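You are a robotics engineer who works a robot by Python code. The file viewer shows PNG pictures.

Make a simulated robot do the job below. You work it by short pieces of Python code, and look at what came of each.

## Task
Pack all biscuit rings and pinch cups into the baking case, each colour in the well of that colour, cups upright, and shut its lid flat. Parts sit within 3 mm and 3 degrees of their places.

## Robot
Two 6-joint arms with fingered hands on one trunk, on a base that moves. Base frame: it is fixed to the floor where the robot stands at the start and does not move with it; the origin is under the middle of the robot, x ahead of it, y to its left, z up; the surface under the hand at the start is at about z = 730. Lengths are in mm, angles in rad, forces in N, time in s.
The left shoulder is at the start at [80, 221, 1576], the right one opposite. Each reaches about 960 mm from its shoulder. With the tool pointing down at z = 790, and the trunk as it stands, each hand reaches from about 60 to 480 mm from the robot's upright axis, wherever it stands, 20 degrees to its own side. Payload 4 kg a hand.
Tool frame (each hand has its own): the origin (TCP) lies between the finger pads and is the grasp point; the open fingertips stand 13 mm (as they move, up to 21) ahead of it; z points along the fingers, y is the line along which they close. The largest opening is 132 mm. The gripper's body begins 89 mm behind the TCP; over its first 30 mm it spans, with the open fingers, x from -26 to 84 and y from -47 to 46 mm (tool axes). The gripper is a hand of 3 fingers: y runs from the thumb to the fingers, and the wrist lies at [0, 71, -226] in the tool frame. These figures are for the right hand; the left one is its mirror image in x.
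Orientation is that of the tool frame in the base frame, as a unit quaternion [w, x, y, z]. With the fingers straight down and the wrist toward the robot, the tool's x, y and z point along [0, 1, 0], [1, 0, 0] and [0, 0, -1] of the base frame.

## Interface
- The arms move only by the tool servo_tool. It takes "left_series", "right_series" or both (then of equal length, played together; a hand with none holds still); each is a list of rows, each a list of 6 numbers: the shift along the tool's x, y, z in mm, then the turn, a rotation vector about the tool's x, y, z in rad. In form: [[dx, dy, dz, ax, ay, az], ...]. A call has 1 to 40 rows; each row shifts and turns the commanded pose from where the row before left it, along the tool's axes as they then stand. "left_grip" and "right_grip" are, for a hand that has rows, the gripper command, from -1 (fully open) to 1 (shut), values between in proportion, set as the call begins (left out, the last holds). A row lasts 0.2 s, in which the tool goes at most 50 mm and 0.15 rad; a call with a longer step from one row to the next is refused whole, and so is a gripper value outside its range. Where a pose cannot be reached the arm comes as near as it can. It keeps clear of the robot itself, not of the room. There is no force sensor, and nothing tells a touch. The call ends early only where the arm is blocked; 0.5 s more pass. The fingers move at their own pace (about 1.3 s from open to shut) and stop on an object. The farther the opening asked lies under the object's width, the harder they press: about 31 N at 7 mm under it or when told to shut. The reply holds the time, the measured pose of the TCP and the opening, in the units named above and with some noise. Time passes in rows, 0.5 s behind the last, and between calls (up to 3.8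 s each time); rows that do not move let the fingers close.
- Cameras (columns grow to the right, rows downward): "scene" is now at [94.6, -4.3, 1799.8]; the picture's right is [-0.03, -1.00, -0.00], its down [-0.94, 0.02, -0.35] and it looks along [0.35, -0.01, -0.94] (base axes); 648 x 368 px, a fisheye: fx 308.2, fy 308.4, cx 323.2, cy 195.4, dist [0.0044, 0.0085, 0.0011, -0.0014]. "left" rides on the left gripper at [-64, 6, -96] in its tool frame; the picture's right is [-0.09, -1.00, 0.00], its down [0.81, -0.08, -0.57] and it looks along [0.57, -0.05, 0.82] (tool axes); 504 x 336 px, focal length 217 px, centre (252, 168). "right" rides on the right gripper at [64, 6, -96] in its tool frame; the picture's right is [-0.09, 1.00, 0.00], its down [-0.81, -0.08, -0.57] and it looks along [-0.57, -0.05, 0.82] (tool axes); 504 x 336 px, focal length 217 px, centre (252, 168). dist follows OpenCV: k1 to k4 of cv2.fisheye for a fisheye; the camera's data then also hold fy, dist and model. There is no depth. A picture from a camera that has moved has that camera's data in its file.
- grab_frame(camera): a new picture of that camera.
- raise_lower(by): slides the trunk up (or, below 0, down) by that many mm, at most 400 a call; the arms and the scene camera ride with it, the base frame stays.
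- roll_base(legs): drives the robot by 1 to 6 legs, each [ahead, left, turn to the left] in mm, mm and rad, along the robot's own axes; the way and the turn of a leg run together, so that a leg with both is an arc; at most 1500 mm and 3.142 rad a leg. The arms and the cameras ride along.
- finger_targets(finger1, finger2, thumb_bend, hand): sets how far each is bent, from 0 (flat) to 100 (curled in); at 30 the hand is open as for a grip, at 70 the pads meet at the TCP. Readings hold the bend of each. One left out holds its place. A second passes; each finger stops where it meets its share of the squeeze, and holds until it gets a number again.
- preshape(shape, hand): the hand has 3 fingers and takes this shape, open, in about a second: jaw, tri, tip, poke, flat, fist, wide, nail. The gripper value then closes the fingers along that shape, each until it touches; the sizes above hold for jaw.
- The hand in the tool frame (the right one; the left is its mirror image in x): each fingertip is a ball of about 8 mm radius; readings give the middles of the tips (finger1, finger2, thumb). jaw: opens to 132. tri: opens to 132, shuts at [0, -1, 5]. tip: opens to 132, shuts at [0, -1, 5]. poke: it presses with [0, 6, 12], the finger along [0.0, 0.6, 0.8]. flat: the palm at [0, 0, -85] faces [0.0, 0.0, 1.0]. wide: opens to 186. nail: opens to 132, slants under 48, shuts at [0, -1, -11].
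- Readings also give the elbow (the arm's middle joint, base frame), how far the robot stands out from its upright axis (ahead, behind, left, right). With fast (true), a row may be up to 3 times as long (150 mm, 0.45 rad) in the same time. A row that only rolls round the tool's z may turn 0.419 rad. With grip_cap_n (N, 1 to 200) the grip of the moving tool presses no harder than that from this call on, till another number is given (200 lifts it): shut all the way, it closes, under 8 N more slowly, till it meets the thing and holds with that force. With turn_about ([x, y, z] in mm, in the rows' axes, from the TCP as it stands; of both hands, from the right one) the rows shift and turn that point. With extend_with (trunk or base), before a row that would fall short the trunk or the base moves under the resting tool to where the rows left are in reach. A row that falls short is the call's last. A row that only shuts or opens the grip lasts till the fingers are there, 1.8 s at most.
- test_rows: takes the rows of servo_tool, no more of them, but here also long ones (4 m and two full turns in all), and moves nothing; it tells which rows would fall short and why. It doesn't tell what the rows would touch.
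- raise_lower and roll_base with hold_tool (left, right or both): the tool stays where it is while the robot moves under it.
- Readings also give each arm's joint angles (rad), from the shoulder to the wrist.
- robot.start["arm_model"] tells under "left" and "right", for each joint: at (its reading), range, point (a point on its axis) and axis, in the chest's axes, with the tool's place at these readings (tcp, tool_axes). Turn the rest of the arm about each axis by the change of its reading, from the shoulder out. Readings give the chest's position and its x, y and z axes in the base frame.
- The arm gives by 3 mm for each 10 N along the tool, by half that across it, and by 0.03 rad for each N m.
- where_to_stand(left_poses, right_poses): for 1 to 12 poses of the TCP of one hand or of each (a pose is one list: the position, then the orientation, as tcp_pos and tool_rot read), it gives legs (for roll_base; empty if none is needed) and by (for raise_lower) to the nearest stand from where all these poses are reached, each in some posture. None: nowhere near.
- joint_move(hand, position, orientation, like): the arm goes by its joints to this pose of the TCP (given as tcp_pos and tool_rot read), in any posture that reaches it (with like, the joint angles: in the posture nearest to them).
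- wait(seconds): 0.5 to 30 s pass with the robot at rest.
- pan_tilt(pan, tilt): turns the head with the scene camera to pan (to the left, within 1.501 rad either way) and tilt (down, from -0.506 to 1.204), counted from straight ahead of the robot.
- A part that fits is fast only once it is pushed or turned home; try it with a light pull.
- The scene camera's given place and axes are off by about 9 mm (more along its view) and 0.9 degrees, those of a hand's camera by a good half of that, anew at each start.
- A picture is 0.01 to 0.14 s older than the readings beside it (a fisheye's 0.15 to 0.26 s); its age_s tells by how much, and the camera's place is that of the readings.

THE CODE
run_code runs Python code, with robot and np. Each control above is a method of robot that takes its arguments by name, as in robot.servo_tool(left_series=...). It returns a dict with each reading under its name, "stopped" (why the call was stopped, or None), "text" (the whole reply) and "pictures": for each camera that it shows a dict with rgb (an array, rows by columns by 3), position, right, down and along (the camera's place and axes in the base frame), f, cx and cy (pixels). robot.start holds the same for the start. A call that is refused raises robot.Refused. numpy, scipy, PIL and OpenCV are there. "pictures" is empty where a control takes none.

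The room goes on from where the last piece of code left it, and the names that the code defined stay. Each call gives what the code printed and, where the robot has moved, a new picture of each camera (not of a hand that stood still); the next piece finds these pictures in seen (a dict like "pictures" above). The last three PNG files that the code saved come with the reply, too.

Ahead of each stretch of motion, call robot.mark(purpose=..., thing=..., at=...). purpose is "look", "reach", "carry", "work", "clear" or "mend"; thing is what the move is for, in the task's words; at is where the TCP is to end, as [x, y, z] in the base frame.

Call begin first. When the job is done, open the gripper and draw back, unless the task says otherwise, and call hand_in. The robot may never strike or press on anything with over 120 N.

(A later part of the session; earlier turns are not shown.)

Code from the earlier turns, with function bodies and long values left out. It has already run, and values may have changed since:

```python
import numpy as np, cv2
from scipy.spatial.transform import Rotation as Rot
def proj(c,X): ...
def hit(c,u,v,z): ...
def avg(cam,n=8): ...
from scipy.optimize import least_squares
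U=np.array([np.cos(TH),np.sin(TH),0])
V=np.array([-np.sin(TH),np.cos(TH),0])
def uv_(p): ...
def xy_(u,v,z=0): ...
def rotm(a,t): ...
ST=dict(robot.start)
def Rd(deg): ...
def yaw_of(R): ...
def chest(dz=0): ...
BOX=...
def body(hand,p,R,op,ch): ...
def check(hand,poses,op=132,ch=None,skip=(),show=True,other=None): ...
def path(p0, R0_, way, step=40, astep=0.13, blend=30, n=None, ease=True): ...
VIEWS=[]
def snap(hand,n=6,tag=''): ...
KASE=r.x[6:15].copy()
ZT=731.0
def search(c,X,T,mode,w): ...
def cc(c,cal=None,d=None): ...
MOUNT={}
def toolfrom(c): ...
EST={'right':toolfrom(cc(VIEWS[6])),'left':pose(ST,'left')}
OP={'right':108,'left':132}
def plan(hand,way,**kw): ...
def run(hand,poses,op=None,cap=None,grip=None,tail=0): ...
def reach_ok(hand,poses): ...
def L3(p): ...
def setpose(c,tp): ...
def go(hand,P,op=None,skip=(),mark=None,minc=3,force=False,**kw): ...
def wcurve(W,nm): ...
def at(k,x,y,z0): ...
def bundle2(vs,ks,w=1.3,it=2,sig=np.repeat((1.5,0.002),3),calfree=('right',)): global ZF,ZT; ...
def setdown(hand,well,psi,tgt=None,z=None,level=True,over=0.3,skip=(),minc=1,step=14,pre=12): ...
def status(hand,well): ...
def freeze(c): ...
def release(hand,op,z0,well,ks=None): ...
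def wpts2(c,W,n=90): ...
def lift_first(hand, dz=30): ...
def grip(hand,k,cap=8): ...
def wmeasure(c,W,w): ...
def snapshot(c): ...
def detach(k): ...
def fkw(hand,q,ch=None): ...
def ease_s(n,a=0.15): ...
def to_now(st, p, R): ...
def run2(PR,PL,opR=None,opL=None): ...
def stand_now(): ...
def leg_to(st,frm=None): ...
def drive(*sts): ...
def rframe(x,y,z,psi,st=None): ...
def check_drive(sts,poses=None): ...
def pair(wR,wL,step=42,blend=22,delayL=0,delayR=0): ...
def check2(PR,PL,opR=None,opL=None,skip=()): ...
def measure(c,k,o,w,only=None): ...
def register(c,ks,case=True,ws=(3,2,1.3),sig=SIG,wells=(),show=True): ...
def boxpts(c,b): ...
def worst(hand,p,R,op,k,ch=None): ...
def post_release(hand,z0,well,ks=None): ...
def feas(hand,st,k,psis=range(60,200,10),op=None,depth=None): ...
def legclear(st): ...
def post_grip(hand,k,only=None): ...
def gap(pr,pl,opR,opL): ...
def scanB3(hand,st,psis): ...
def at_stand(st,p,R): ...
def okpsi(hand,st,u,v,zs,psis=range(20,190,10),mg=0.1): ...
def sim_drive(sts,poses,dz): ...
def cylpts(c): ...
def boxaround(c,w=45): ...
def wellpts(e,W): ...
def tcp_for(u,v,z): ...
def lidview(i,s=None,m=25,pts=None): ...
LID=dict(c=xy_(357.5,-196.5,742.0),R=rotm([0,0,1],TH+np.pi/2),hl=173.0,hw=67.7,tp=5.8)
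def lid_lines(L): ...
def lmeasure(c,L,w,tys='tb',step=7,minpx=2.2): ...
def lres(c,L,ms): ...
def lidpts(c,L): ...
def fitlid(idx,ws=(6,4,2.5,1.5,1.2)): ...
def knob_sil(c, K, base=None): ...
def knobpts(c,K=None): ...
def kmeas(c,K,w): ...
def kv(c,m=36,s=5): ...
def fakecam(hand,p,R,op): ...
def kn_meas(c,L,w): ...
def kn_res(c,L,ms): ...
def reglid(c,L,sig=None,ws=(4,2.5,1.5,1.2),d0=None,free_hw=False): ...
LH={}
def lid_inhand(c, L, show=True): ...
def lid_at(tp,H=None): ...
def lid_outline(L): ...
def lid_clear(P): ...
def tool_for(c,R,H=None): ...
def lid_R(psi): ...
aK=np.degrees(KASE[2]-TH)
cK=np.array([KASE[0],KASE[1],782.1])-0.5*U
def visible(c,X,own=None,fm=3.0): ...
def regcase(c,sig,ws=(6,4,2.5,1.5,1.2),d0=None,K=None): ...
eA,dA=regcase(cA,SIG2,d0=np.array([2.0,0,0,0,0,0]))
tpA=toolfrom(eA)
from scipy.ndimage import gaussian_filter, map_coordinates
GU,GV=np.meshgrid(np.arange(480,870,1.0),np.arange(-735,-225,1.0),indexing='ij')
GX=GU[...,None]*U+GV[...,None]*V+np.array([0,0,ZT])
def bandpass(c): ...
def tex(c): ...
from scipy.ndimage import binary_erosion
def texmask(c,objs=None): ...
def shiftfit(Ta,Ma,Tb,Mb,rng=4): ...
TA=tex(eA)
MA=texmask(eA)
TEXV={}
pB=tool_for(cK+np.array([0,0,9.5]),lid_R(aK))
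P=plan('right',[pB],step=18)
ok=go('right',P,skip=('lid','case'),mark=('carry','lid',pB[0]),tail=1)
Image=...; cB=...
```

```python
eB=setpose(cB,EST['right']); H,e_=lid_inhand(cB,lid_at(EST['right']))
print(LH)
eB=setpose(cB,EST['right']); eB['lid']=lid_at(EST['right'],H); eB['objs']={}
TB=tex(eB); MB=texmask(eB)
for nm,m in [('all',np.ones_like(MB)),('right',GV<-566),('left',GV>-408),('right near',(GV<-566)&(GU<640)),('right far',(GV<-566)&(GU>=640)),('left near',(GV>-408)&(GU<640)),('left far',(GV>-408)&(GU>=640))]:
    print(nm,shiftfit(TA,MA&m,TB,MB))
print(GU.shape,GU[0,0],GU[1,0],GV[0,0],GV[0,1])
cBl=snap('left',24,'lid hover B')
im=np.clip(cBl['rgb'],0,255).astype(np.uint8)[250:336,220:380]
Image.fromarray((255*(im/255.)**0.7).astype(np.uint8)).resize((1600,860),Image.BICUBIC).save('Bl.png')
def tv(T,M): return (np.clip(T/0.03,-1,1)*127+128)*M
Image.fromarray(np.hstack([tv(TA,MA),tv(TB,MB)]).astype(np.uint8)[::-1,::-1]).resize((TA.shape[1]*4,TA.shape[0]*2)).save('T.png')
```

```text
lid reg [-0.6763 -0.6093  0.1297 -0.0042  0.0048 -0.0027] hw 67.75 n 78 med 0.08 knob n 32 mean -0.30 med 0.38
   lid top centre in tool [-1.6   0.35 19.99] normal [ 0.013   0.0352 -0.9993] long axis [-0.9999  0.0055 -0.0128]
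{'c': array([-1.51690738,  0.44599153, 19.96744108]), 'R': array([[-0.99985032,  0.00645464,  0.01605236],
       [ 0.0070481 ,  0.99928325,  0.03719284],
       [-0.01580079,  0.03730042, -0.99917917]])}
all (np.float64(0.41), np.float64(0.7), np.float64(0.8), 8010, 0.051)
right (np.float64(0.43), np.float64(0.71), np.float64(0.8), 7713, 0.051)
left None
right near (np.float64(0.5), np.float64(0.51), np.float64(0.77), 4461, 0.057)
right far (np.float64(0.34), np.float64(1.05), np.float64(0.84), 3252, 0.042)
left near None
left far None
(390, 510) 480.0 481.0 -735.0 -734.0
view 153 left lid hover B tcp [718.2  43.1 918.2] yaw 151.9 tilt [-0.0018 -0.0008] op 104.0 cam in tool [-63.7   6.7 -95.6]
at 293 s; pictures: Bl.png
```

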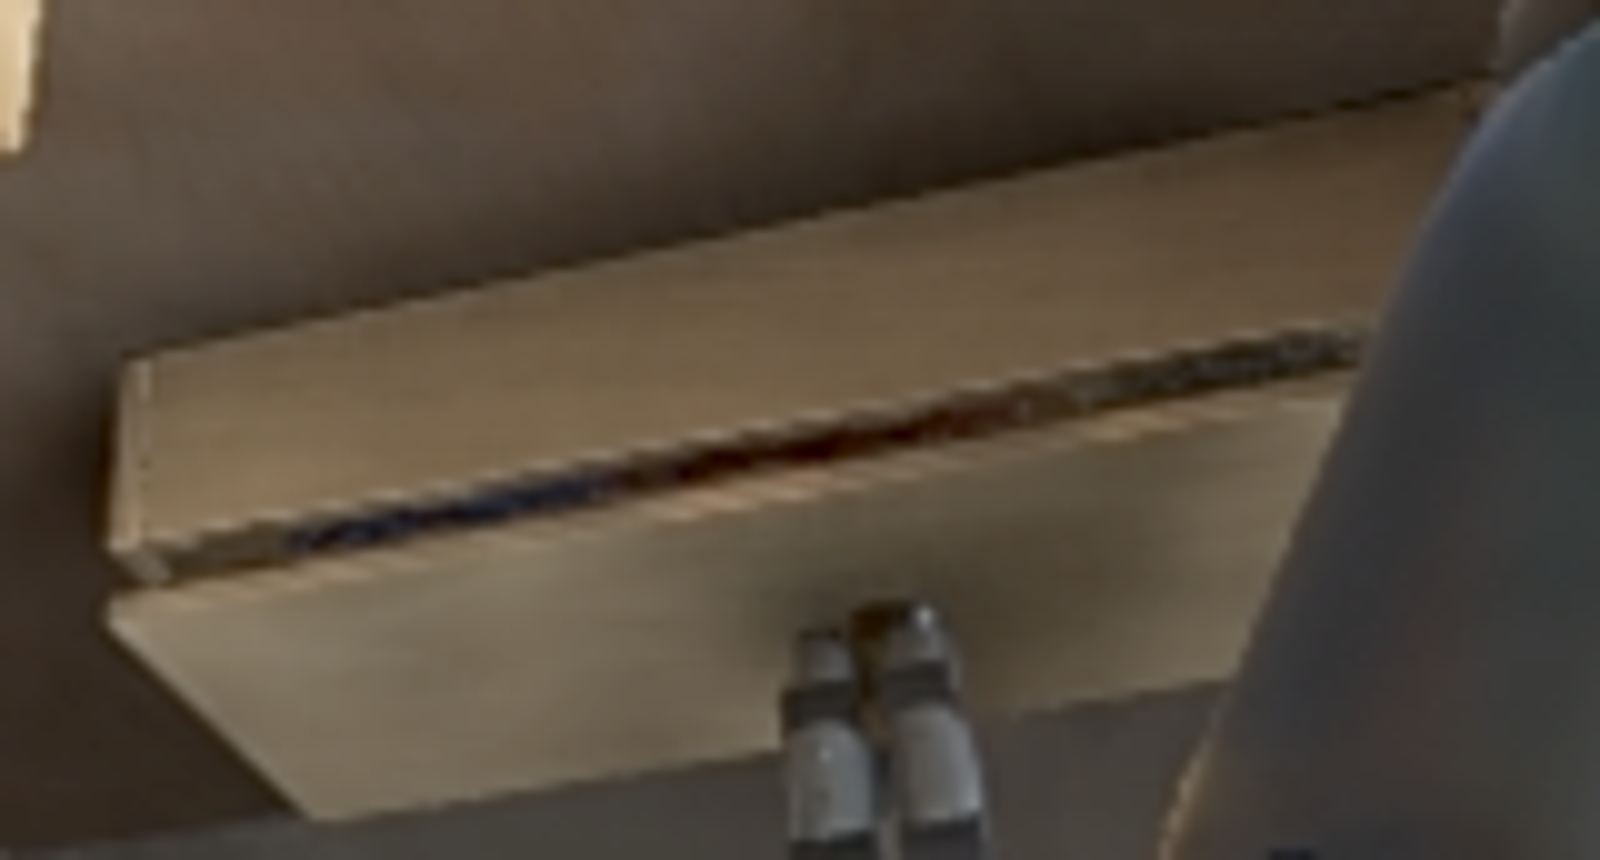

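```python
res=[]
for i,c in enumerate(VIEWS):
    if 'dcal' not in c or i<40 or i>=151: continue
    e=cc(c)
    try:
        M_=texmask(e)
    except Exception as ex:
        continue
    nl=int((M_&MB&(GV>-408)).sum()); nr=int((M_&MB&(GV<-566)).sum())
    if nl>1500 or nr>5000:
        T_=tex(e)
        sl=shiftfit(T_,M_&(GV>-408),TB,MB); sr=shiftfit(T_,M_&(GV<-566),TB,MB)
        f=lambda s:None if s is None else tuple(float(x) for x in s)
        print(i,c['hand'],c['tag'][:18],uv_(e['position']).round(0),'L',f(sl),'R',f(sr))
print(MB.sum(),(MB&(GV>-408)).sum())
```

```text
40 left R6 over R4 [ 708. -462.  903.] L None R (-0.09, 0.81, 0.78, 5769.0, 0.039)
43 right S7 over S5 [ 701. -520.  905.] L (-0.27, 0.1, 0.31, 2682.0, 0.018) R None
52 right S3 over S7 [ 703. -521.  905.] L (-0.04, 1.04, 0.22, 2340.0, 0.017) R None
56 left S4 over S3 [ 800. -446.  900.] L None R (-0.29, 0.78, 0.23, 10476.0, 0.012)
57 left S4 down [ 804. -444.  861.] L None R (-0.42, 1.12, 0.31, 7155.0, 0.01)
58 right around R3 [ 402. -650.  860.] L None R (0.45, 1.81, 0.05, 5769.0, 0.006)
60 left S4 released [ 804. -443.  859.] L None R (-0.23, 1.69, 0.31, 7335.0, 0.011)
76 right right back at case [ 678. -553. 1017.] L (-1.37, 2.77, 0.16, 5031.0, 0.012) R None
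78 right S6 over S4 [ 706. -527.  907.] L (-0.97, 1.84, 0.21, 2205.0, 0.014) R None
81 right over S2 [ 539. -684.  917.] L None R (0.14, 0.99, 0.5, 6201.0, 0.035)
83 right around S2 [ 538. -682.  861.] L None R (0.33, 0.21, 0.23, 7011.0, 0.019)
94 right S1 over S2 [ 705. -526.  908.] L (0.9, 2.06, 0.29, 1611.0, -0.005) R None
98 right right travel3 [ 642. -647. 1016.] L (-2.18, 1.87, 0.09, 2268.0, -0.001) R (-0.15, 0.94, 0.48, 6903.0, 0.034)
109 right right back at case [ 693. -514.  988.] L (-0.37, 0.74, 0.32, 4005.0, 0.014) R None
114 right over R2 [ 304. -656.  919.] L None R (0.16, 0.7, 0.36, 5103.0, 0.019)
121 left over B3 [ 688. -145.  906.] L (2.84, -1.16, 0.09, 2061.0, 0.014) R None
126 right over R1 [ 570. -372.  918.] L (-1.02, 1.38, 0.21, 3366.0, 0.022) R None
128 right around R1 [ 568. -371.  860.] L (-0.51, -7.81, 0.09, 5715.0, 0.005) R None
18585 6246
at 293 s; pictures: none, as the robot has not moved
```

```python
print('A reading',uv_(cA['tcp'][0]),yaw_of(cA['tcp'][1]),cA['tcp'][1][:2,2],' registered',uv_(tpA[0]),yaw_of(tpA[1]),tpA[1][:2,2])
refs=[('A',TA,MA)]
for i in (40,43,109,126,81,98):
    e=cc(VIEWS[i]); refs.append((i,tex(e),texmask(e)))
def tp_of(x,tp0):
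    return (tp0[0]+np.array([*(x[0]*U[:2]+x[1]*V[:2]),x[2]]), Rot.from_rotvec(np.array([*(x[3]*U[:2]+x[4]*V[:2]),x[5]])).as_matrix()@tp0[1])
def cam_at(c,tp):
    t,M=MOUNT[c['hand']]; e=dict(c); e['position']=tp[0]+tp[1]@t; e['right'],e['down'],e['along']=(tp[1]@M).T; return e
bp=bandpass(cB)
def texres(e,rf,MBm,bp):
    out=[]
    for nm,T_,M_ in rf:
        m=M_&MBm
        if m.sum()<800: continue
        q=proj(e,GX[m]); b=map_coordinates(bp,[q[:,1],q[:,0]],order=3,prefilter=True,mode='nearest'); a=T_[m]
        a=np.clip(a,-.03,.03); b=np.clip(b,-.03,.03); a=(a-a.mean())/a.std(); b=(b-b.mean())/b.std()
        rho=max(np.mean(a*b),0.05); out.append((nm,int(m.sum()),rho,a,b))
    return out
tp0=EST['right']; x0=np.array([-0.43,-0.7,0,0,0,0.]); xs=np.array([1.5,1.5,1.5,.005,.005,.004])
R0s=texres(cam_at(cB,tp_of(x0,tp0)),refs,MB,bp); print([(a,b,round(c_,2)) for a,b,c_,_,_ in R0s])
def fit(rf,pw=1.0):
    W={a:c_ for a,b,c_,_,_ in texres(cam_at(cB,tp_of(x0,tp0)),rf,MB,bp)}
    def rs(x):
        o=[(b-W[nm]*a)/np.sqrt(1-W[nm]**2)/np.sqrt(25) for nm,n,r_,a,b in texres(cam_at(cB,tp_of(x,tp0)),rf,MB,bp)]
        return np.concatenate(o+[x/xs*pw])
    r=least_squares(rs,x0+xs*0.05,x_scale=xs,diff_step=None); C=np.linalg.inv(r.jac.T@r.jac); return r.x,np.sqrt(np.diag(C))
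for rf in (refs[:1],refs[:2],refs[:1]+refs[2:5],refs):
    x,s=fit(rf); L_=lid_at(tp_of(x,tp0),H)
    print([r[0] for r in rf],x[:3].round(2),x[3:].round(4),'sd',s[:3].round(2),s[3:].round(4),'| lid',uv_(L_['c']),'yaw %.2f'%np.degrees(np.arctan2(L_['R'][:,0]@V,L_['R'][:,0]@U)),'n',(L_['R'][:,2]@U).round(4),(L_['R'][:,2]@V).round(4))
print(uv_(cK),aK)
```

```text
A reading [ 574.4 -452.5  822. ] 89.28088794033665 [-0.01144911  0.04994068]  registered [ 573.3 -450.7  822.4] 89.30413087665129 [-0.0124179   0.05046674]
[('A', 8010, np.float32(0.81)), (40, 6129, np.float32(0.73)), (43, 2682, np.float32(0.29)), (109, 4005, np.float32(0.3)), (126, 3366, np.float32(0.13)), (81, 6228, np.float32(0.49)), (98, 9171, np.float32(0.34))]
['A'] [-0.34 -0.62  0.15] [-0.0002 -0.0015 -0.0016] sd [0.02 0.03 0.03] [0.0003 0.0011 0.0006] | lid [ 645.4 -487.   791.7] yaw -0.82 n 0.0015 -0.0019
['A', 40] [-0.36 -0.61  0.09] [-0.0005 -0.005  -0.0023] sd [0.02 0.02 0.02] [0.0003 0.0009 0.0005] | lid [ 645.5 -487.   791.7] yaw -0.86 n -0.002 -0.0015
['A', 43, 109, 126] [-0.43 -0.63  0.11] [-0.0002 -0.0023 -0.0014] sd [0.02 0.02 0.02] [0.0003 0.0006 0.0003] | lid [ 645.3 -487.   791.7] yaw -0.81 n 0.0007 -0.0018
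['A', 40, 43, 109, 126, 81, 98] [-0.34 -0.52  0.07] [-0.0005 -0.0025 -0.0008] sd [0.01 0.02 0.02] [0.0002 0.0004 0.0002] | lid [ 645.4 -486.9  791.6] yaw -0.77 n 0.0005 -0.0015
[ 645.6 -486.3  782.1] -0.6424848088013682
at 293 s; pictures: none, as the robot has not moved
```

```python
bp=bandpass(cB).astype(np.float64); refs=[(a,b.astype(np.float64),m) for a,b,m in refs]
FITS={}
for rf in (refs[:1],refs[:2],refs[:1]+refs[2:5],refs):
    x,s=fit(rf); L_=lid_at(tp_of(x,tp0),H); FITS[len(rf)]=x
    print([r[0] for r in rf],x[:3].round(2),x[3:].round(4),'sd',s[:3].round(2),s[3:].round(4),'| lid',uv_(L_['c']),'yaw %.2f'%np.degrees(np.arctan2(L_['R'][:,0]@V,L_['R'][:,0]@U)),'n',(L_['R'][:,2]@U).round(4),(L_['R'][:,2]@V).round(4))
rd=cB['tcp']; dp=rd[0]-tp0[0]; dr=Rot.from_matrix(rd[1]@tp0[1].T).as_rotvec(); print('reading',np.round([dp@U,dp@V,dp[2]],2),np.round([dr@U,dr@V,dr[2]],4))
print(KASE); print(LID)
```

```text
['A'] [-0.18  0.35  0.52] [-0.0027 -0.0001 -0.0032] sd [0.28 0.32 0.26] [0.0017 0.0028 0.0008] | lid [ 645.6 -486.1  792.1] yaw -0.91 n 0.0029 0.0007
['A', 40] [-0.07  0.49  0.7 ] [-0.0026 -0.0001 -0.0035] sd [0.23 0.27 0.21] [0.0014 0.0022 0.0007] | lid [ 645.7 -486.   792.3] yaw -0.93 n 0.0029 0.0006
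['A', 43, 109, 126] [-0.07  0.31  0.32] [-0.0034  0.0003 -0.0036] sd [0.21 0.26 0.09] [0.0011 0.0023 0.0005] | lid [ 645.7 -486.1  791.9] yaw -0.93 n 0.0033 0.0014
['A', 40, 43, 109, 126, 81, 98] [0.03 0.5  0.42] [-0.0038  0.0005 -0.0036] sd [0.14 0.2  0.08] [0.0009 0.0015 0.0004] | lid [ 645.8 -486.   792. ] yaw -0.93 n 0.0035 0.0018
reading [ 1.   -1.23 -0.26] [-0.0034  0.0028 -0.0002]
[ 502.70161289 -633.46092188   -0.26603155  172.96841445   67.73041511  776.13599516  730.54395604    7.60710013  737.0293757 ]
{'c': array([ 295.83971722, -280.53069656,  741.6       ]), 'R': array([[ 0.24709979, -0.96899004,  0.        ],
       [ 0.96899004,  0.24709979,  0.        ],
       [ 0.        ,  0.        ,  1.        ]]), 'hl': 172.5, 'hw': 67.75, 'tp': 5.0}
at 293 s; pictures: none, as the robot has not moved
```

```python
for nm,c in (('A',cA),('B',cB)):
    p,R=toolfrom(cc(c,d=np.zeros(6))); print(nm,'avg reading',uv_(p),'%.3f'%yaw_of(R),R[:2,2].round(4))
print('plan B',uv_(tp0[0]),yaw_of(tp0[1]),tp0[1][:2,2])
g=lambda c:(255*(np.clip(c['rgb'],0,255)/255.)**0.55).astype(np.uint8)
Image.fromarray(g(cA)).resize((1512,1008),Image.BICUBIC).save('A.png')
Image.fromarray(g(cB)).resize((1512,1008),Image.BICUBIC).save('B.png')
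```

```text
A avg reading [ 574.  -451.9  822.4] 89.344 [-0.0125  0.0505]
B avg reading [ 644.3 -487.2  811.8] 88.757 [-0.0078  0.0367]
plan B [ 644.4 -487.5  811.6] 88.95340564340704 [-0.00543849  0.04014236]
at 293 s; pictures: A.png, B.png
```

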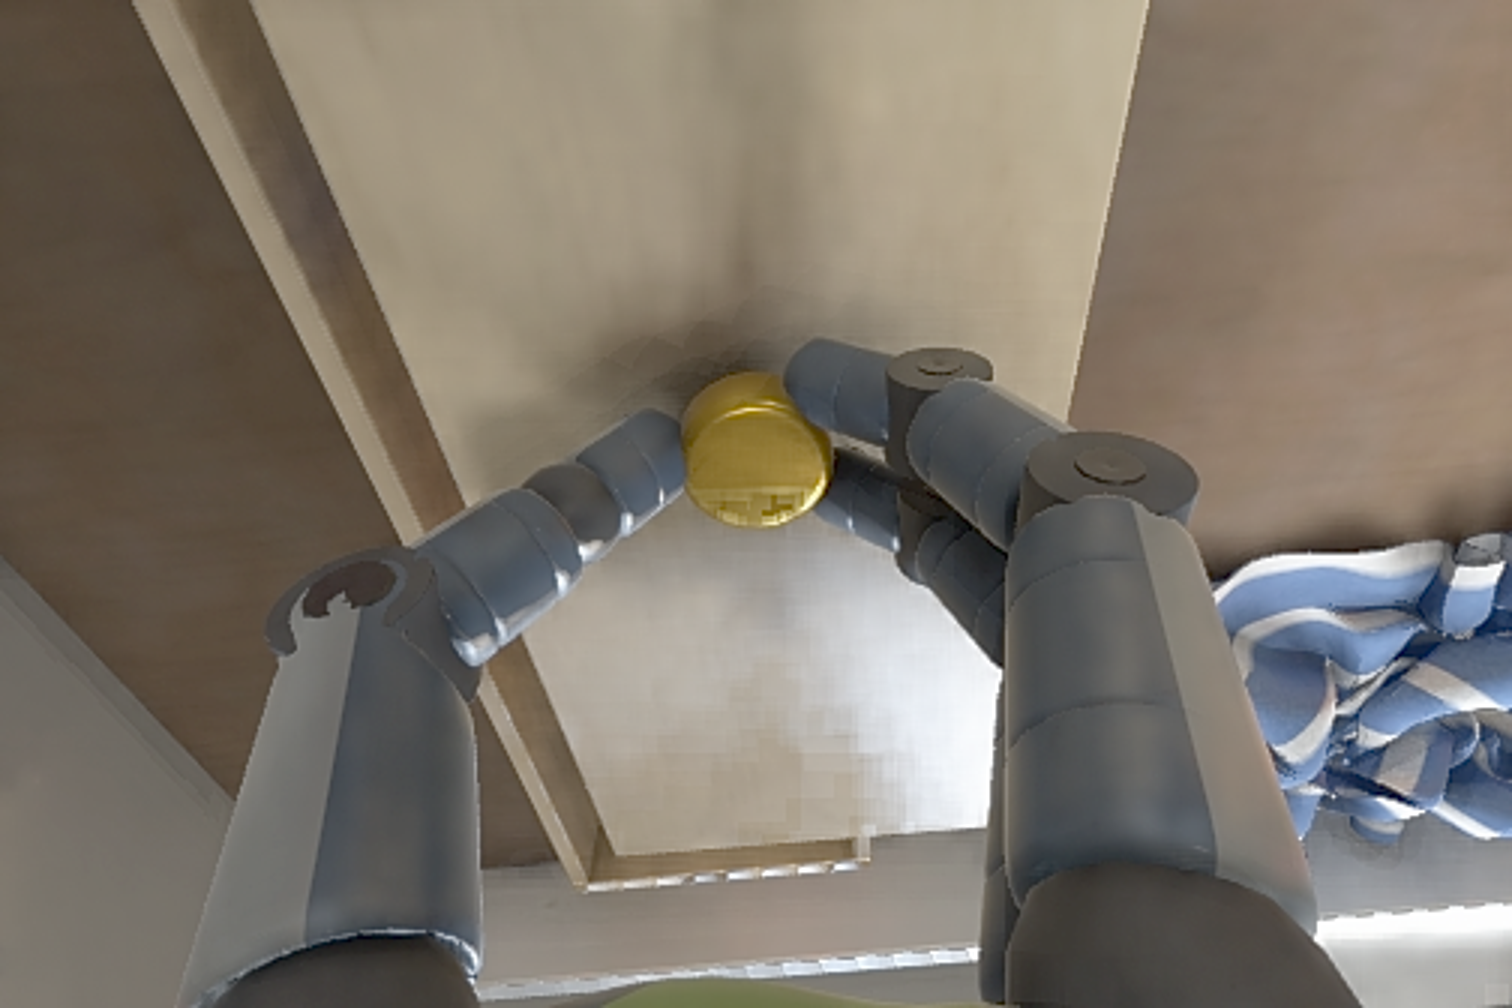

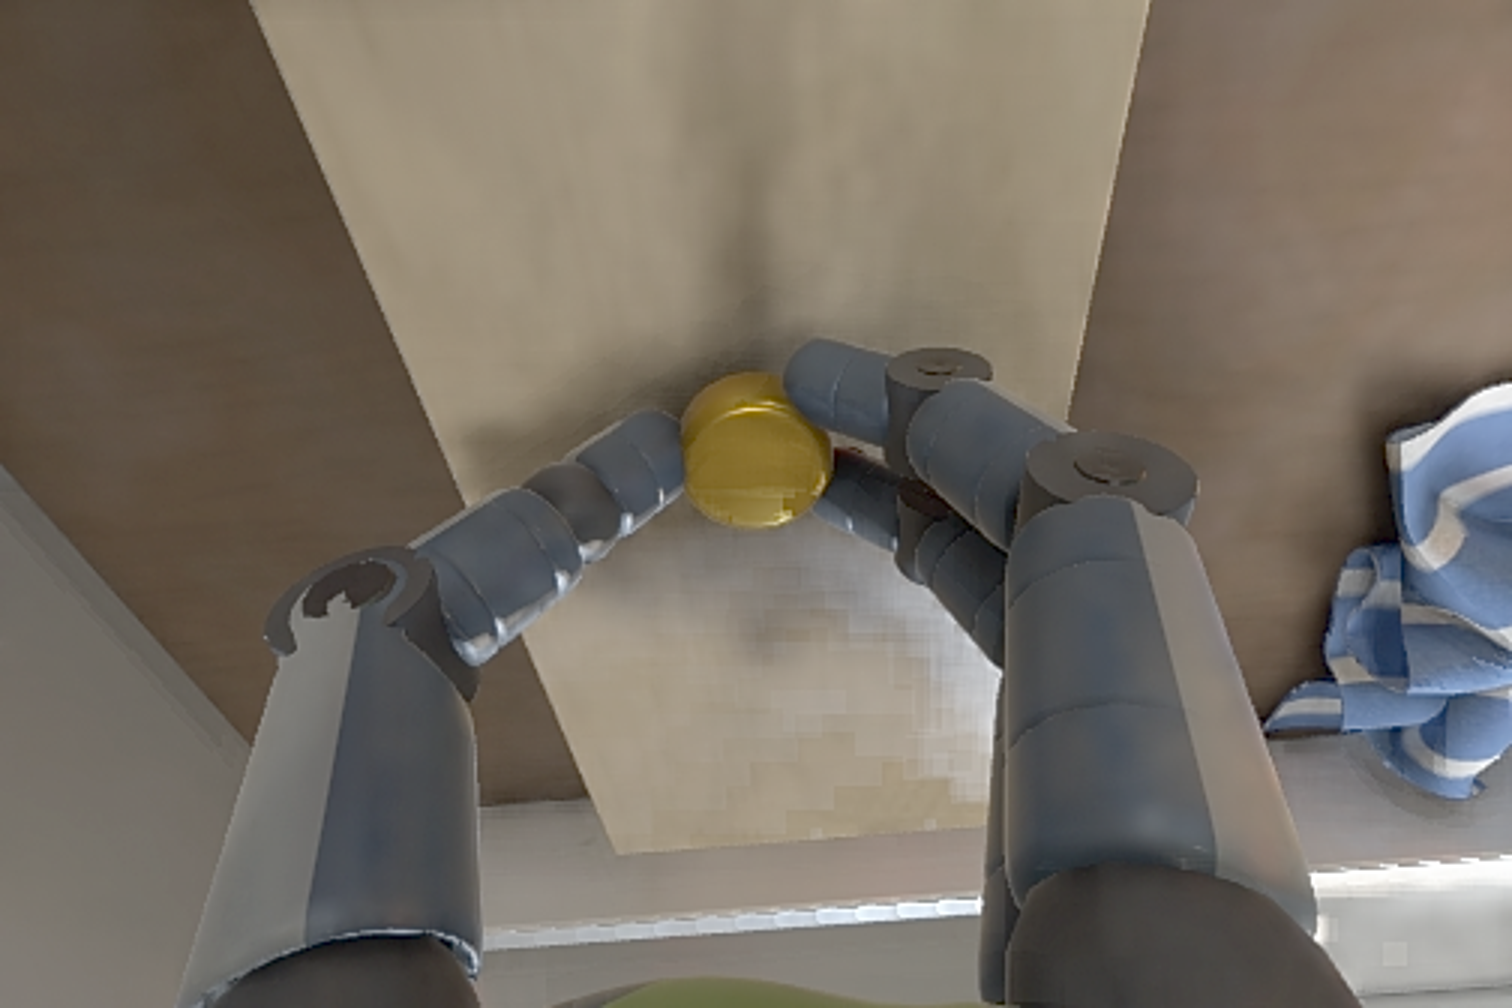

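```python
xB=FITS[7]; tpB=tp_of(xB,tp0); eBr=cam_at(cB,tpB); eAr=cam_at(cA,tpA)
def edge_line(e,pa,pb,z,w=2.5,n=25):
    A_=hit(e,*pa,z); B_=hit(e,*pb,z); T=(B_-A_)/np.linalg.norm(B_-A_); X=A_+np.linspace(0,1,n)[:,None]*(B_-A_)
    q,nn,s=search(e,X,np.tile(T,(n,1)),'edge',w); Q=np.array([uv_(hit(e,a,b,z)) for a,b in q]); Q=np.array([[hit(e,a,b,z)@U,hit(e,a,b,z)@V] for a,b in q]); return Q,s
for nm,e,pa,pb in (('A right edge',eAr,(4,189.5),(74,262)),('B right edge',eBr,(4,159.5),(80,243))):
    Q,s=edge_line(e,pa,pb,729.6); k=np.polyfit(Q[:,0]-750,Q[:,1],1); print(nm,Q[[0,-1]].round(1).tolist(),'v at u=750 %.2f slope %.4f'%(k[1],k[0]),'rms %.2f'%np.std(Q[:,1]-np.polyval(k,Q[:,0]-750)),s.mean().round(1))
for nm,e,pa,pb in (('A upstand foot',eAr,(163,288.5),(183,287)),('B upstand foot',eBr,(163,267.5),(193,265.5)),('B upstand foot L',eBr,(425,246.5),(452,244.5))):
    Q,s=edge_line(e,pa,pb,729.6,n=15); print(nm,Q[[0,-1]].round(1).tolist(),'u mean %.2f'%Q[:,0].mean(),'sd %.2f'%Q[:,0].std(),s.mean().round(1))
# left camera: lid relative to case
eL=cc(cBl); print(cBl.get('dcal'))
Lb=lid_at(tpB,H); print('lid',uv_(Lb['c']))
```

```text
A right edge [[640.1, -732.0], [781.0, -733.4]] v at u=750 -733.10 slope -0.0121 rms 0.10 20.6
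B right edge [[669.9, -732.2], [804.3, -734.1]] v at u=750 -733.41 slope -0.0144 rms 0.07 19.6
A upstand foot [[877.1, -630.7], [875.7, -595.5]] u mean 877.13 sd 0.78 24.5
B upstand foot [[877.4, -644.7], [877.4, -598.6]] u mean 877.22 sd 0.53 29.2
B upstand foot L [[880.2, -259.0], [876.4, -223.0]] u mean 879.75 sd 1.44 35.5
None
lid [ 645.8 -486.   792. ]
at 293 s; pictures: none, as the robot has not moved
```

```python
LH.update(H); cB.pop('dcal',None)
xB2=xB.copy(); xB2[1]+=0.1; xB2[5]=-0.0032
tpB=tp_of(xB2,tp0); EST['right']=tpB
cK2=xy_(645.8,-486.3,782.1)
P=[tool_for(cK2+np.array([0,0,dz]),lid_R(aK)) for dz in (8.8,7.8,6.0,4.0,2.0,0.3)]
print([uv_(p) for p,R in P],yaw_of(P[0][1]),P[0][1][:2,2])
if reach_ok('right',P):
    robot.mark(purpose='carry',thing='lid',at=L3(P[-1][0]))
    run('right',P)
    cC=snap('right',10,'lid down'); cCl=snap('left',24,'lid down')
    p,R=toolfrom(cc(cC,d=np.zeros(6))); print('avg reading',uv_(p),'%.3f'%yaw_of(R),R[:2,2].round(4))
    im=np.clip(cCl['rgb'],0,255).astype(np.uint8)[250:336,220:380]
    Image.fromarray((255*(im/255.)**0.7).astype(np.uint8)).resize((1600,860),Image.BICUBIC).save('Cl.png')
```

```text
[array([ 644.4, -487.3,  810.9]), array([ 644.4, -487.3,  809.9]), array([ 644.4, -487.3,  808.1]), array([ 644.4, -487.3,  806.1]), array([ 644.4, -487.3,  804.1]), array([ 644.4, -487.3,  802.4])] 89.04264395779875 [-0.00308853  0.03743629]
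every row is in reach
right t 294.3 at [ 644.7 -489.9  802. ] yaw 89.2 read-plan [-0.4 -2.6 -0.4] [-0.001 -0.     0.002] op 22.0 chest z 1425.0
view 154 right lid down tcp [ 644.7 -489.9  802. ] yaw 89.2 tilt [-0.0031  0.0367] op 22.0 cam in tool [ 64.1   5.7 -95.8]
view 155 left lid down tcp [718.3  43.2 917.9] yaw 151.9 tilt [-0.0018 -0.0008] op 104.0 cam in tool [-63.7   6.7 -95.6]
avg reading [ 644.5 -488.9  802.1] 89.186 [-0.0024  0.0377]
at 294 s; pictures: scene, right, Cl.png
```

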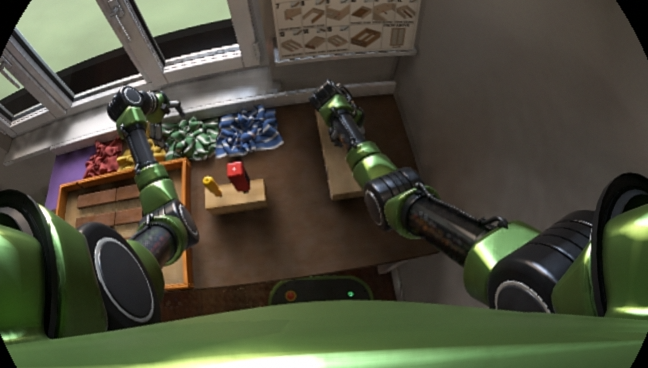

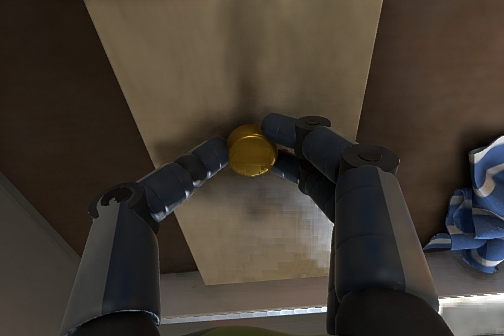

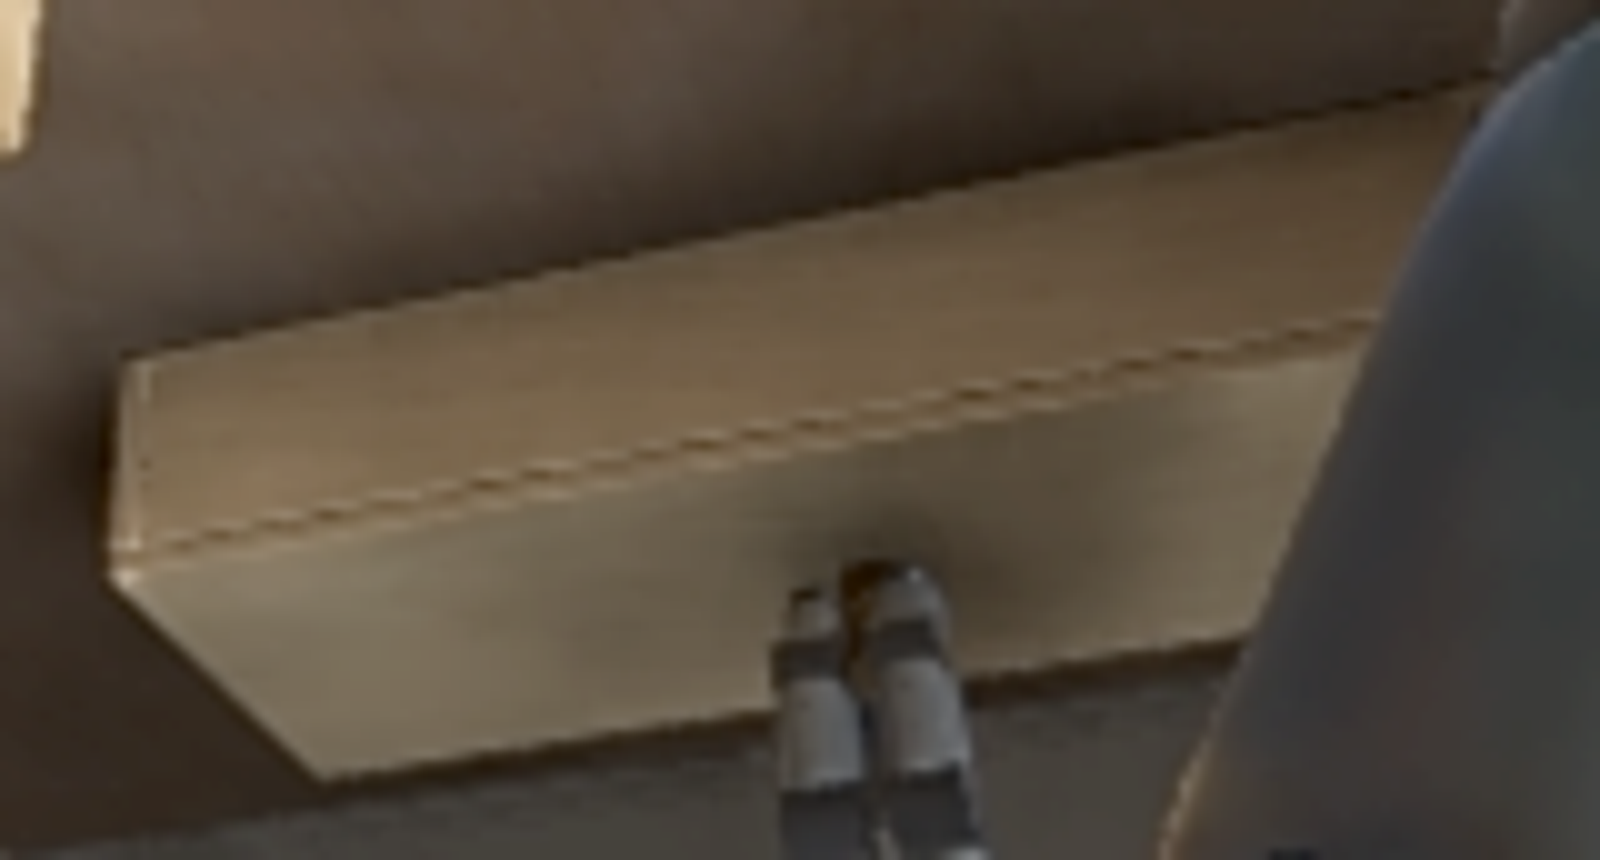

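```python
def register(c,tpg,x00=None):
    global cB,tp0,x0,MB,bp
    e=cam_at(c,tpg); e['lid']=lid_at(tpg); e['objs']={}
    cB_,tp0_,x0_,MB_,bp_=cB,tp0,x0,MB,bp
    cB,tp0,x0,MB,bp=c,tpg,np.zeros(6),texmask(e),bandpass(c).astype(np.float64)
    x,s=fit(refs); tp=tp_of(x,tpg)
    cB,tp0,x0,MB,bp=cB_,tp0_,x0_,MB_,bp_
    print('  dx',x[:3].round(2),x[3:].round(4),'sd',s[:3].round(2),s[3:].round(4)); return tp
def showlid(L_): print('  lid',uv_(L_['c']),'yaw %.2f'%np.degrees(np.arctan2(L_['R'][:,0]@V,L_['R'][:,0]@U)),'n',(L_['R'][:,2]@U).round(4),(L_['R'][:,2]@V).round(4))
setpose(cC,EST['right']); HC,_=lid_inhand(cC,lid_at(EST['right'])); cC.pop('dcal')
tpC=register(cC,EST['right']); showlid(lid_at(tpC,HC)); showlid(lid_at(tpC,LH))
```

```text
lid reg [ 1.7767  0.2765 -0.36    0.0034 -0.0021  0.0022] hw 67.75 n 78 med 0.09 knob n 26 mean -0.16 med 0.21
   lid top centre in tool [-1.77  0.34 20.01] normal [ 0.0158  0.0355 -0.9992] long axis [-0.9999  0.006  -0.0156]
  dx [-0.18 -0.14 -0.13] [-0.001   0.0012  0.0012] sd [0.13 0.19 0.08] [0.0009 0.0015 0.0004]
  lid [ 645.8 -486.5  782.2] yaw -0.55 n -0.0016 0.0013
  lid [ 645.6 -486.5  782.3] yaw -0.57 n 0.0012 0.001
at 294 s; pictures: none, as the robot has not moved
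```

```python
EST['right']=tpC; p0,R0=tpC
P=[(p0+np.array([0,0,-dz]),R0) for dz in (1.5,3.0,4.2)]
robot.mark(purpose='work',thing='lid',at=L3(P[-1][0]))
run('right',P)
cD=snap('right',10,'lid pressed'); cDl=snap('left',24,'lid pressed')
p,R=toolfrom(cc(cD,d=np.zeros(6))); print('avg reading',uv_(p),'%.3f'%yaw_of(R),R[:2,2].round(4))
g0=(p0+np.array([0,0,-1.]),R0)
setpose(cD,g0); HD,_=lid_inhand(cD,lid_at(g0)); cD.pop('dcal')
tpD=register(cD,g0); showlid(lid_at(tpD,HD)); print(uv_(tpD[0]))
im=np.clip(cDl['rgb'],0,255).astype(np.uint8)[250:336,220:380]
Image.fromarray((255*(im/255.)**0.7).astype(np.uint8)).resize((1600,860),Image.BICUBIC).save('Dl.png')
```

```text
right t 295.1 at [ 644.7 -489.9  801.5] yaw 89.3 read-plan [-0.2 -2.5  3.4] [ 0.001 -0.006  0.003] op 22.4 chest z 1425.1
view 156 right lid pressed tcp [ 644.7 -489.9  801.5] yaw 89.3 tilt [0.0011 0.0382] op 22.4 cam in tool [ 64.    7.1 -97.3]
view 157 left lid pressed tcp [717.2  42.  918.8] yaw 151.9 tilt [ 0.0008 -0.0018] op 104.0 cam in tool [-64.7   6.2 -95.6]
avg reading [ 644.4 -487.8  803.1] 89.157 [-0.0004  0.0387]
lid reg [ 0.6258 -1.0422  1.8457  0.004  -0.003  -0.0012] hw 67.75 n 77 med 0.08 knob n 25 mean -0.07 med 0.16
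   lid top centre in tool [-1.68  0.34 19.51] normal [ 0.0138  0.0355 -0.9993] long axis [-0.9999  0.0054 -0.0136]
  dx [0.18 0.26 0.39] [-0.0011  0.0003  0.0002] sd [0.12 0.19 0.08] [0.0009 0.0014 0.0004]
  lid [ 645.8 -486.2  782.1] yaw -0.57 n 0.0007 0.0023
[ 644.4 -487.2  801.6]
at 295 s; pictures: scene, Dl.png
```

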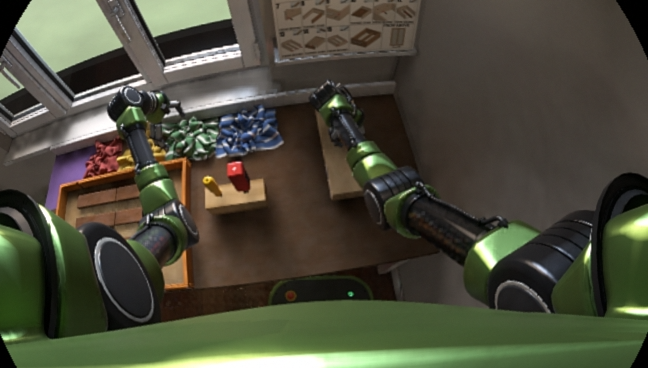

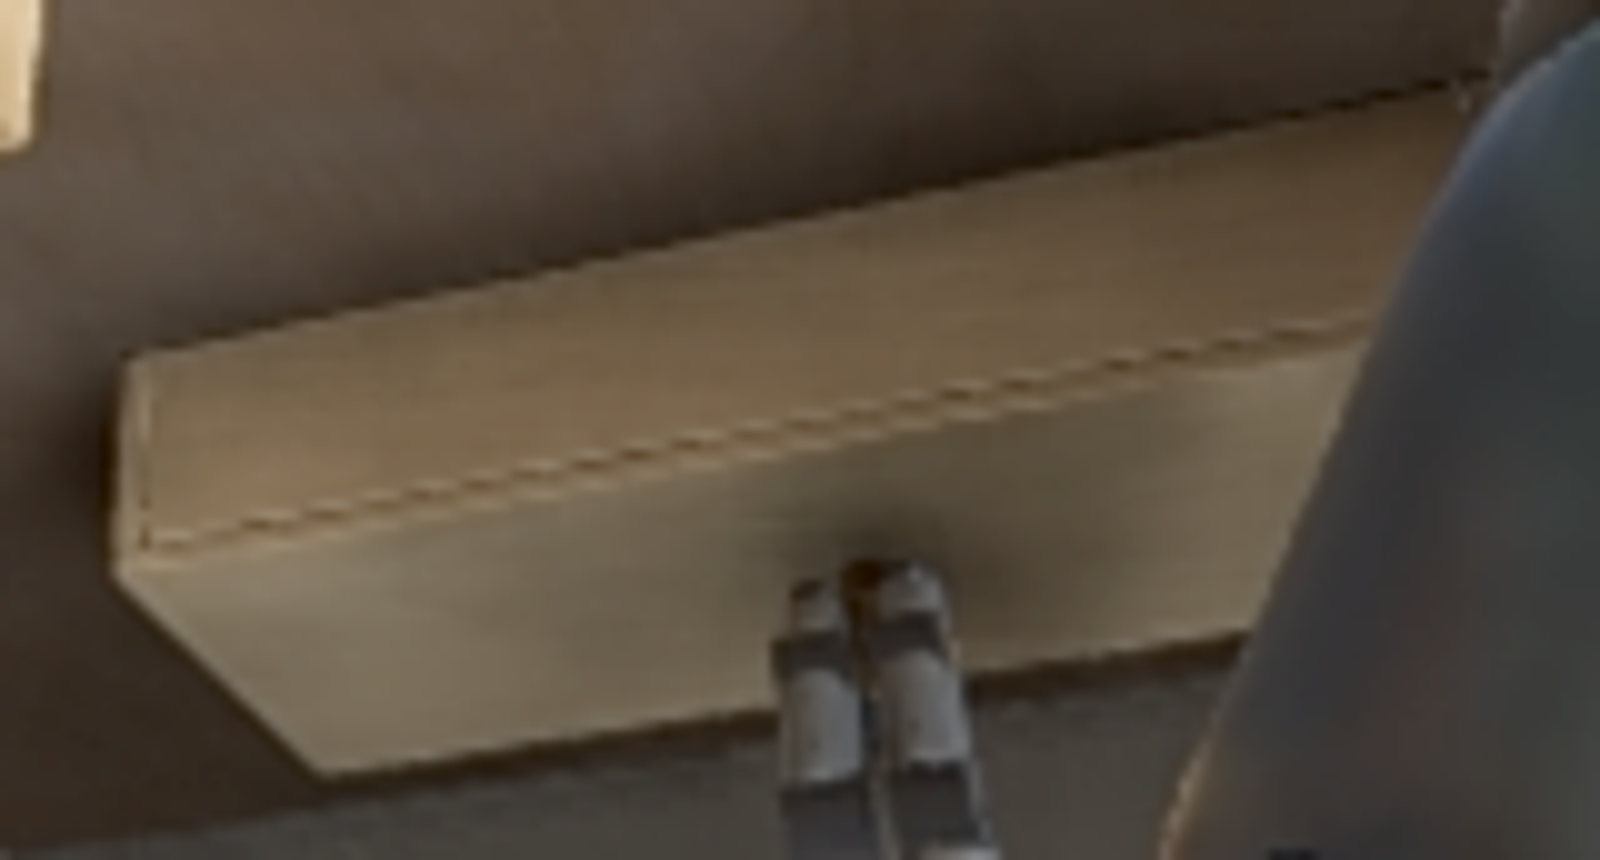

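```python
pU=(tpD[0]+np.array([0,0,0.4]),tpD[1])
print('commanded',uv_(EST['right'][0]),'unload to',uv_(pU[0]))
Ls=lid_at(tpD,HD)
for o in (22,30,40,50,60,70):
    try:
        X=body('right',*pU,o,chest())[0]; print(o,'lowest hand point above lid top %.1f'%(X[:,2].min()-782.1))
    except Exception as ex: print(ex); break
print(ST['right_fingertips'])
pE=(xy_(505,-480,935),Rd(89))
P2=path(*pU,[(pU[0]+np.array([0,0,55]),pU[1]),pE],step=38,blend=25)
print([uv_(p) for p,R in P2])
BOX['lid']
```

```text
commanded [ 644.3 -487.5  798.1] unload to [ 644.4 -487.2  802. ]
22 lowest hand point above lid top 14.3
30 lowest hand point above lid top 14.2
40 lowest hand point above lid top 14.0
50 lowest hand point above lid top 13.9
60 lowest hand point above lid top 13.7
70 lowest hand point above lid top 13.5
[[12.2, 15.6, 4.7], [-12.8, 18.8, 5.5], [-0.2, -18.1, 3.0]]
[array([ 644.4, -487.2,  810.3]), array([ 644.4, -487.2,  834.7]), array([ 635.1, -486.7,  859. ]), array([ 611.9, -485.5,  875.3]), array([ 585.8, -484.2,  889.8]), array([ 559.7, -482.8,  904.4]), array([ 533.7, -481.5,  919. ]), array([ 512.2, -480.4,  931. ]), array([ 505., -480.,  935.])]
at 295 s; pictures: none, as the robot has not moved
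```

```python
robot.mark(purpose='clear',thing='lid',at=L3(pE[0]))
pU=(EST['right'][0]+np.array([0,0,3.8]),EST['right'][1])
P2=[pU]*3+path(*pU,[(pU[0]+np.array([0,0,60]),pU[1]),pE],step=38,blend=25)
sv=EST['right']; EST['right']=pU
okr=reach_ok('right',P2[3:]); print(check('right',P2[3:],64,other=[body('left',*EST['left'],OP['left'],chest())[0]])[1]); EST['right']=sv
if okr:
    run('right',[pU])
    run('right',P2,op=64)
    cE=snap('right',12,'lid shut'); cEl=snap('left',24,'lid shut'); sE=avg('scene',12)
    Image.fromarray(g(cE)).resize((1512,1008),Image.BICUBIC).save('E.png')
    im=np.clip(cEl['rgb'],0,255).astype(np.uint8)[250:336,220:380]
    Image.fromarray((255*(im/255.)**0.7).astype(np.uint8)).resize((1600,860),Image.BICUBIC).save('El.png')
    Image.fromarray(g(sE)).resize((1944,1104),Image.BICUBIC).save('Es.png')
```

```text
right hand would fall short: row 7, 8, 9 (row 7: joint 5 at its end (1 is at the shoulder); short by 6.0 mm and 0.0 rad; the last pose is in reach with the trunk moved by 50.0 mm; with extend_with the robot looks for a place from which the rows are in reach)
right n 9 joint margin -0.09 max step 0.16 [('table', (66, 0)), ('ledge', (131, 0)), ('board', (140, 1)), ('rwall', (146, 0)), ('cloth', (161, 0))]
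[('table', (66, 0)), ('ledge', (131, 0)), ('board', (140, 1)), ('rwall', (146, 0)), ('cloth', (161, 0))]
at 295 s; pictures: scene
```

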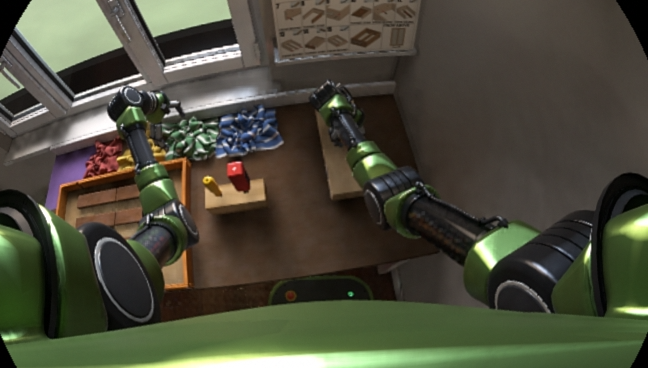

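```python
sv=EST['right']; EST['right']=pU
for u_,v_,z_,ps in ((570,-490,935,89),(560,-540,935,80),(540,-560,930,75),(520,-560,930,65),(580,-520,950,85),(540,-520,930,70)):
    pe=(xy_(u_,v_,z_),Rd(ps)); Pt=path(*pU,[(pU[0]+np.array([0,0,60]),pU[1]),pe],step=38,blend=25)
    print((u_,v_,z_,ps),end=' '); check('right',Pt,64); reach_ok('right',Pt)
EST['right']=sv
```

```text
(570, -490, 935, 89) right n 7 joint margin -0.01 max step 0.15 [('table', (68, 0)), ('ledge', (131, 0)), ('board', (140, 1)), ('rwall', (146, 0)), ('cloth', (162, 0))]
every row is in reach
(560, -540, 935, 80) right n 8 joint margin -0.05 max step 0.13 [('table', (66, 0)), ('ledge', (131, 0)), ('board', (140, 1)), ('rwall', (142, 7)), ('cloth', (162, 0))]
right hand would fall short: row 7, 8 (row 7: joint 5 at its end (1 is at the shoulder); short by 7.0 mm and 0.017 rad; the last pose is in reach with the trunk moved by 50.0 mm; with extend_with the robot looks for a place from which the rows are in reach)
(540, -560, 930, 75) right n 8 joint margin -0.08 max step 0.15 [('table', (67, 0)), ('rwall', (123, 7)), ('ledge', (131, 0)), ('board', (140, 1)), ('cloth', (162, 0))]
right hand would fall short: row 7, 8 (row 7: joint 5 at its end (1 is at the shoulder); short by 24.0 mm and 0.035 rad; the last pose is in reach with the trunk moved by 50.0 mm; with extend_with the robot looks for a place from which the rows are in reach)
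(520, -560, 930, 65) right n 9 joint margin -0.19 max step 0.13 [('table', (66, 0)), ('rwall', (126, 8)), ('ledge', (131, 0)), ('board', (140, 1)), ('cloth', (161, 0))]
right hand would fall short: row 6, 7, 8, 9 (row 6: joint 5 at its end (1 is at the shoulder); short by 8.0 mm and 0.017 rad; the last pose is in reach with the trunk moved by 100.0 mm; with extend_with the robot looks for a place from which the rows are in reach)
(580, -520, 950, 85) right n 7 joint margin -0.03 max step 0.15 [('table', (69, 0)), ('ledge', (131, 0)), ('board', (140, 1)), ('rwall', (146, 0)), ('cloth', (162, 0))]
right hand would fall short: row 7 (row 7: joint 5 at its end (1 is at the shoulder); short by 8.0 mm and 0.0 rad; the last pose is in reach with the trunk moved by 50.0 mm; with extend_with the robot looks for a place from which the rows are in reach)
(540, -520, 930, 70) right n 8 joint margin -0.18 max step 0.13 [('table', (67, 0)), ('ledge', (131, 0)), ('board', (140, 1)), ('rwall', (146, 0)), ('cloth', (162, 0))]
right hand would fall short: row 6, 7, 8 (row 6: joint 5 at its end (1 is at the shoulder); short by 18.0 mm and 0.052 rad; the last pose is in reach with the trunk moved by 100.0 mm; with extend_with the robot looks for a place from which the rows are in reach)
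at 295 s; pictures: scene
```

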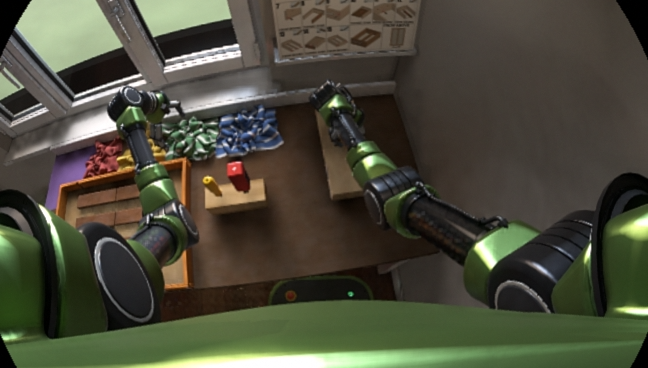

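```python
sv=EST['right']; EST['right']=pU
for u_,v_,z_,ps,tl in ((520,-480,940,92,0.2),(520,-480,940,105,0.1),(500,-480,950,95,0.3),(540,-480,950,95,0.2)):
    pe=(xy_(u_,v_,z_),rotm(V,-tl)@Rd(ps)); Pt=path(*pU,[(pU[0]+np.array([0,0,60]),pU[1]),pe],step=38,blend=25)
    print((u_,v_,z_,ps,tl),(pe[1][:,2]@U).round(2),end=' '); check('right',Pt,64); reach_ok('right',Pt)
EST['right']=sv
```

```text
(520, -480, 940, 92, 0.2) 0.2 right n 8 joint margin 0.07 max step 0.21 [('table', (68, 0)), ('ledge', (131, 0)), ('board', (140, 1)), ('rwall', (146, 0)), ('cloth', (162, 0))]
every row is in reach
(520, -480, 940, 105, 0.1) 0.1 right n 8 joint margin 0.14 max step 0.20 [('table', (68, 0)), ('ledge', (131, 0)), ('board', (140, 1)), ('rwall', (146, 0)), ('cloth', (162, 0))]
every row is in reach
(500, -480, 950, 95, 0.3) 0.3 right n 9 joint margin 0.13 max step 0.22 [('table', (66, 0)), ('ledge', (131, 0)), ('board', (140, 1)), ('rwall', (146, 0)), ('cloth', (162, 0))]
every row is in reach
(540, -480, 950, 95, 0.2) 0.2 right n 8 joint margin 0.10 max step 0.21 [('table', (67, 0)), ('ledge', (131, 0)), ('board', (140, 1)), ('rwall', (146, 0)), ('cloth', (162, 0))]
every row is in reach
at 295 s; pictures: scene
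```

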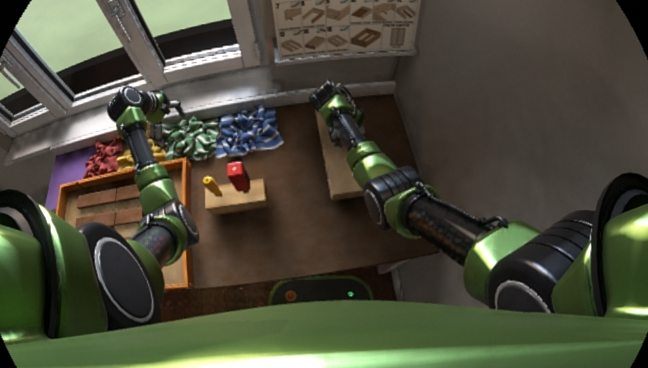

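```python
pE=(xy_(510,-480,945),rotm(V,-0.15)@Rd(103))
P2=[pU]*3+path(*pU,[(pU[0]+np.array([0,0,60]),pU[1]),pE],step=38,blend=25)
sv=EST['right']; EST['right']=pU
okr=reach_ok('right',P2[3:]); check('right',P2[3:],64,other=[body('left',*EST['left'],OP['left'],chest())[0]]); EST['right']=sv
if okr:
    robot.mark(purpose='clear',thing='lid',at=L3(pE[0]))
    run('right',[pU])
    run('right',P2,op=64)
    cE=snap('right',12,'lid shut'); cEl=snap('left',24,'lid shut'); sE=avg('scene',12)
    Image.fromarray(g(cE)).resize((1512,1008),Image.BICUBIC).save('E.png')
    im=np.clip(cEl['rgb'],0,255).astype(np.uint8)[250:336,220:380]
    Image.fromarray((255*(im/255.)**0.7).astype(np.uint8)).resize((1600,860),Image.BICUBIC).save('El.png')
    Image.fromarray(g(sE)).resize((1944,1104),Image.BICUBIC).save('Es.png')
```

```text
every row is in reach
right n 9 joint margin 0.13 max step 0.20 [('table', (66, 0)), ('ledge', (131, 0)), ('board', (140, 1)), ('rwall', (146, 0)), ('cloth', (161, 0))]
right t 295.7 at [ 644.6 -489.9  801.9] yaw 89.2 read-plan [-0.3 -2.5  0. ] [ 0.004 -0.004  0.001] op 22.1 chest z 1425.3
right t 299.6 at [ 510.5 -482.3  945.7] yaw 102.7 read-plan [-0.1 -2.3  0.7] [-0.    -0.005 -0.002] op 63.8 chest z 1424.0
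view 158 right lid shut tcp [ 510.5 -482.3  945.7] yaw 102.7 tilt [ 0.149  -0.0381] op 63.8 cam in tool [ 64.    5.  -96.8]
view 159 left lid shut tcp [717.2  42.3 917.3] yaw 151.9 tilt [-0.0018 -0.0008] op 104.0 cam in tool [-64.4   5.8 -97. ]
at 300 s; pictures: scene, right, E.png, El.png, Es.png
```

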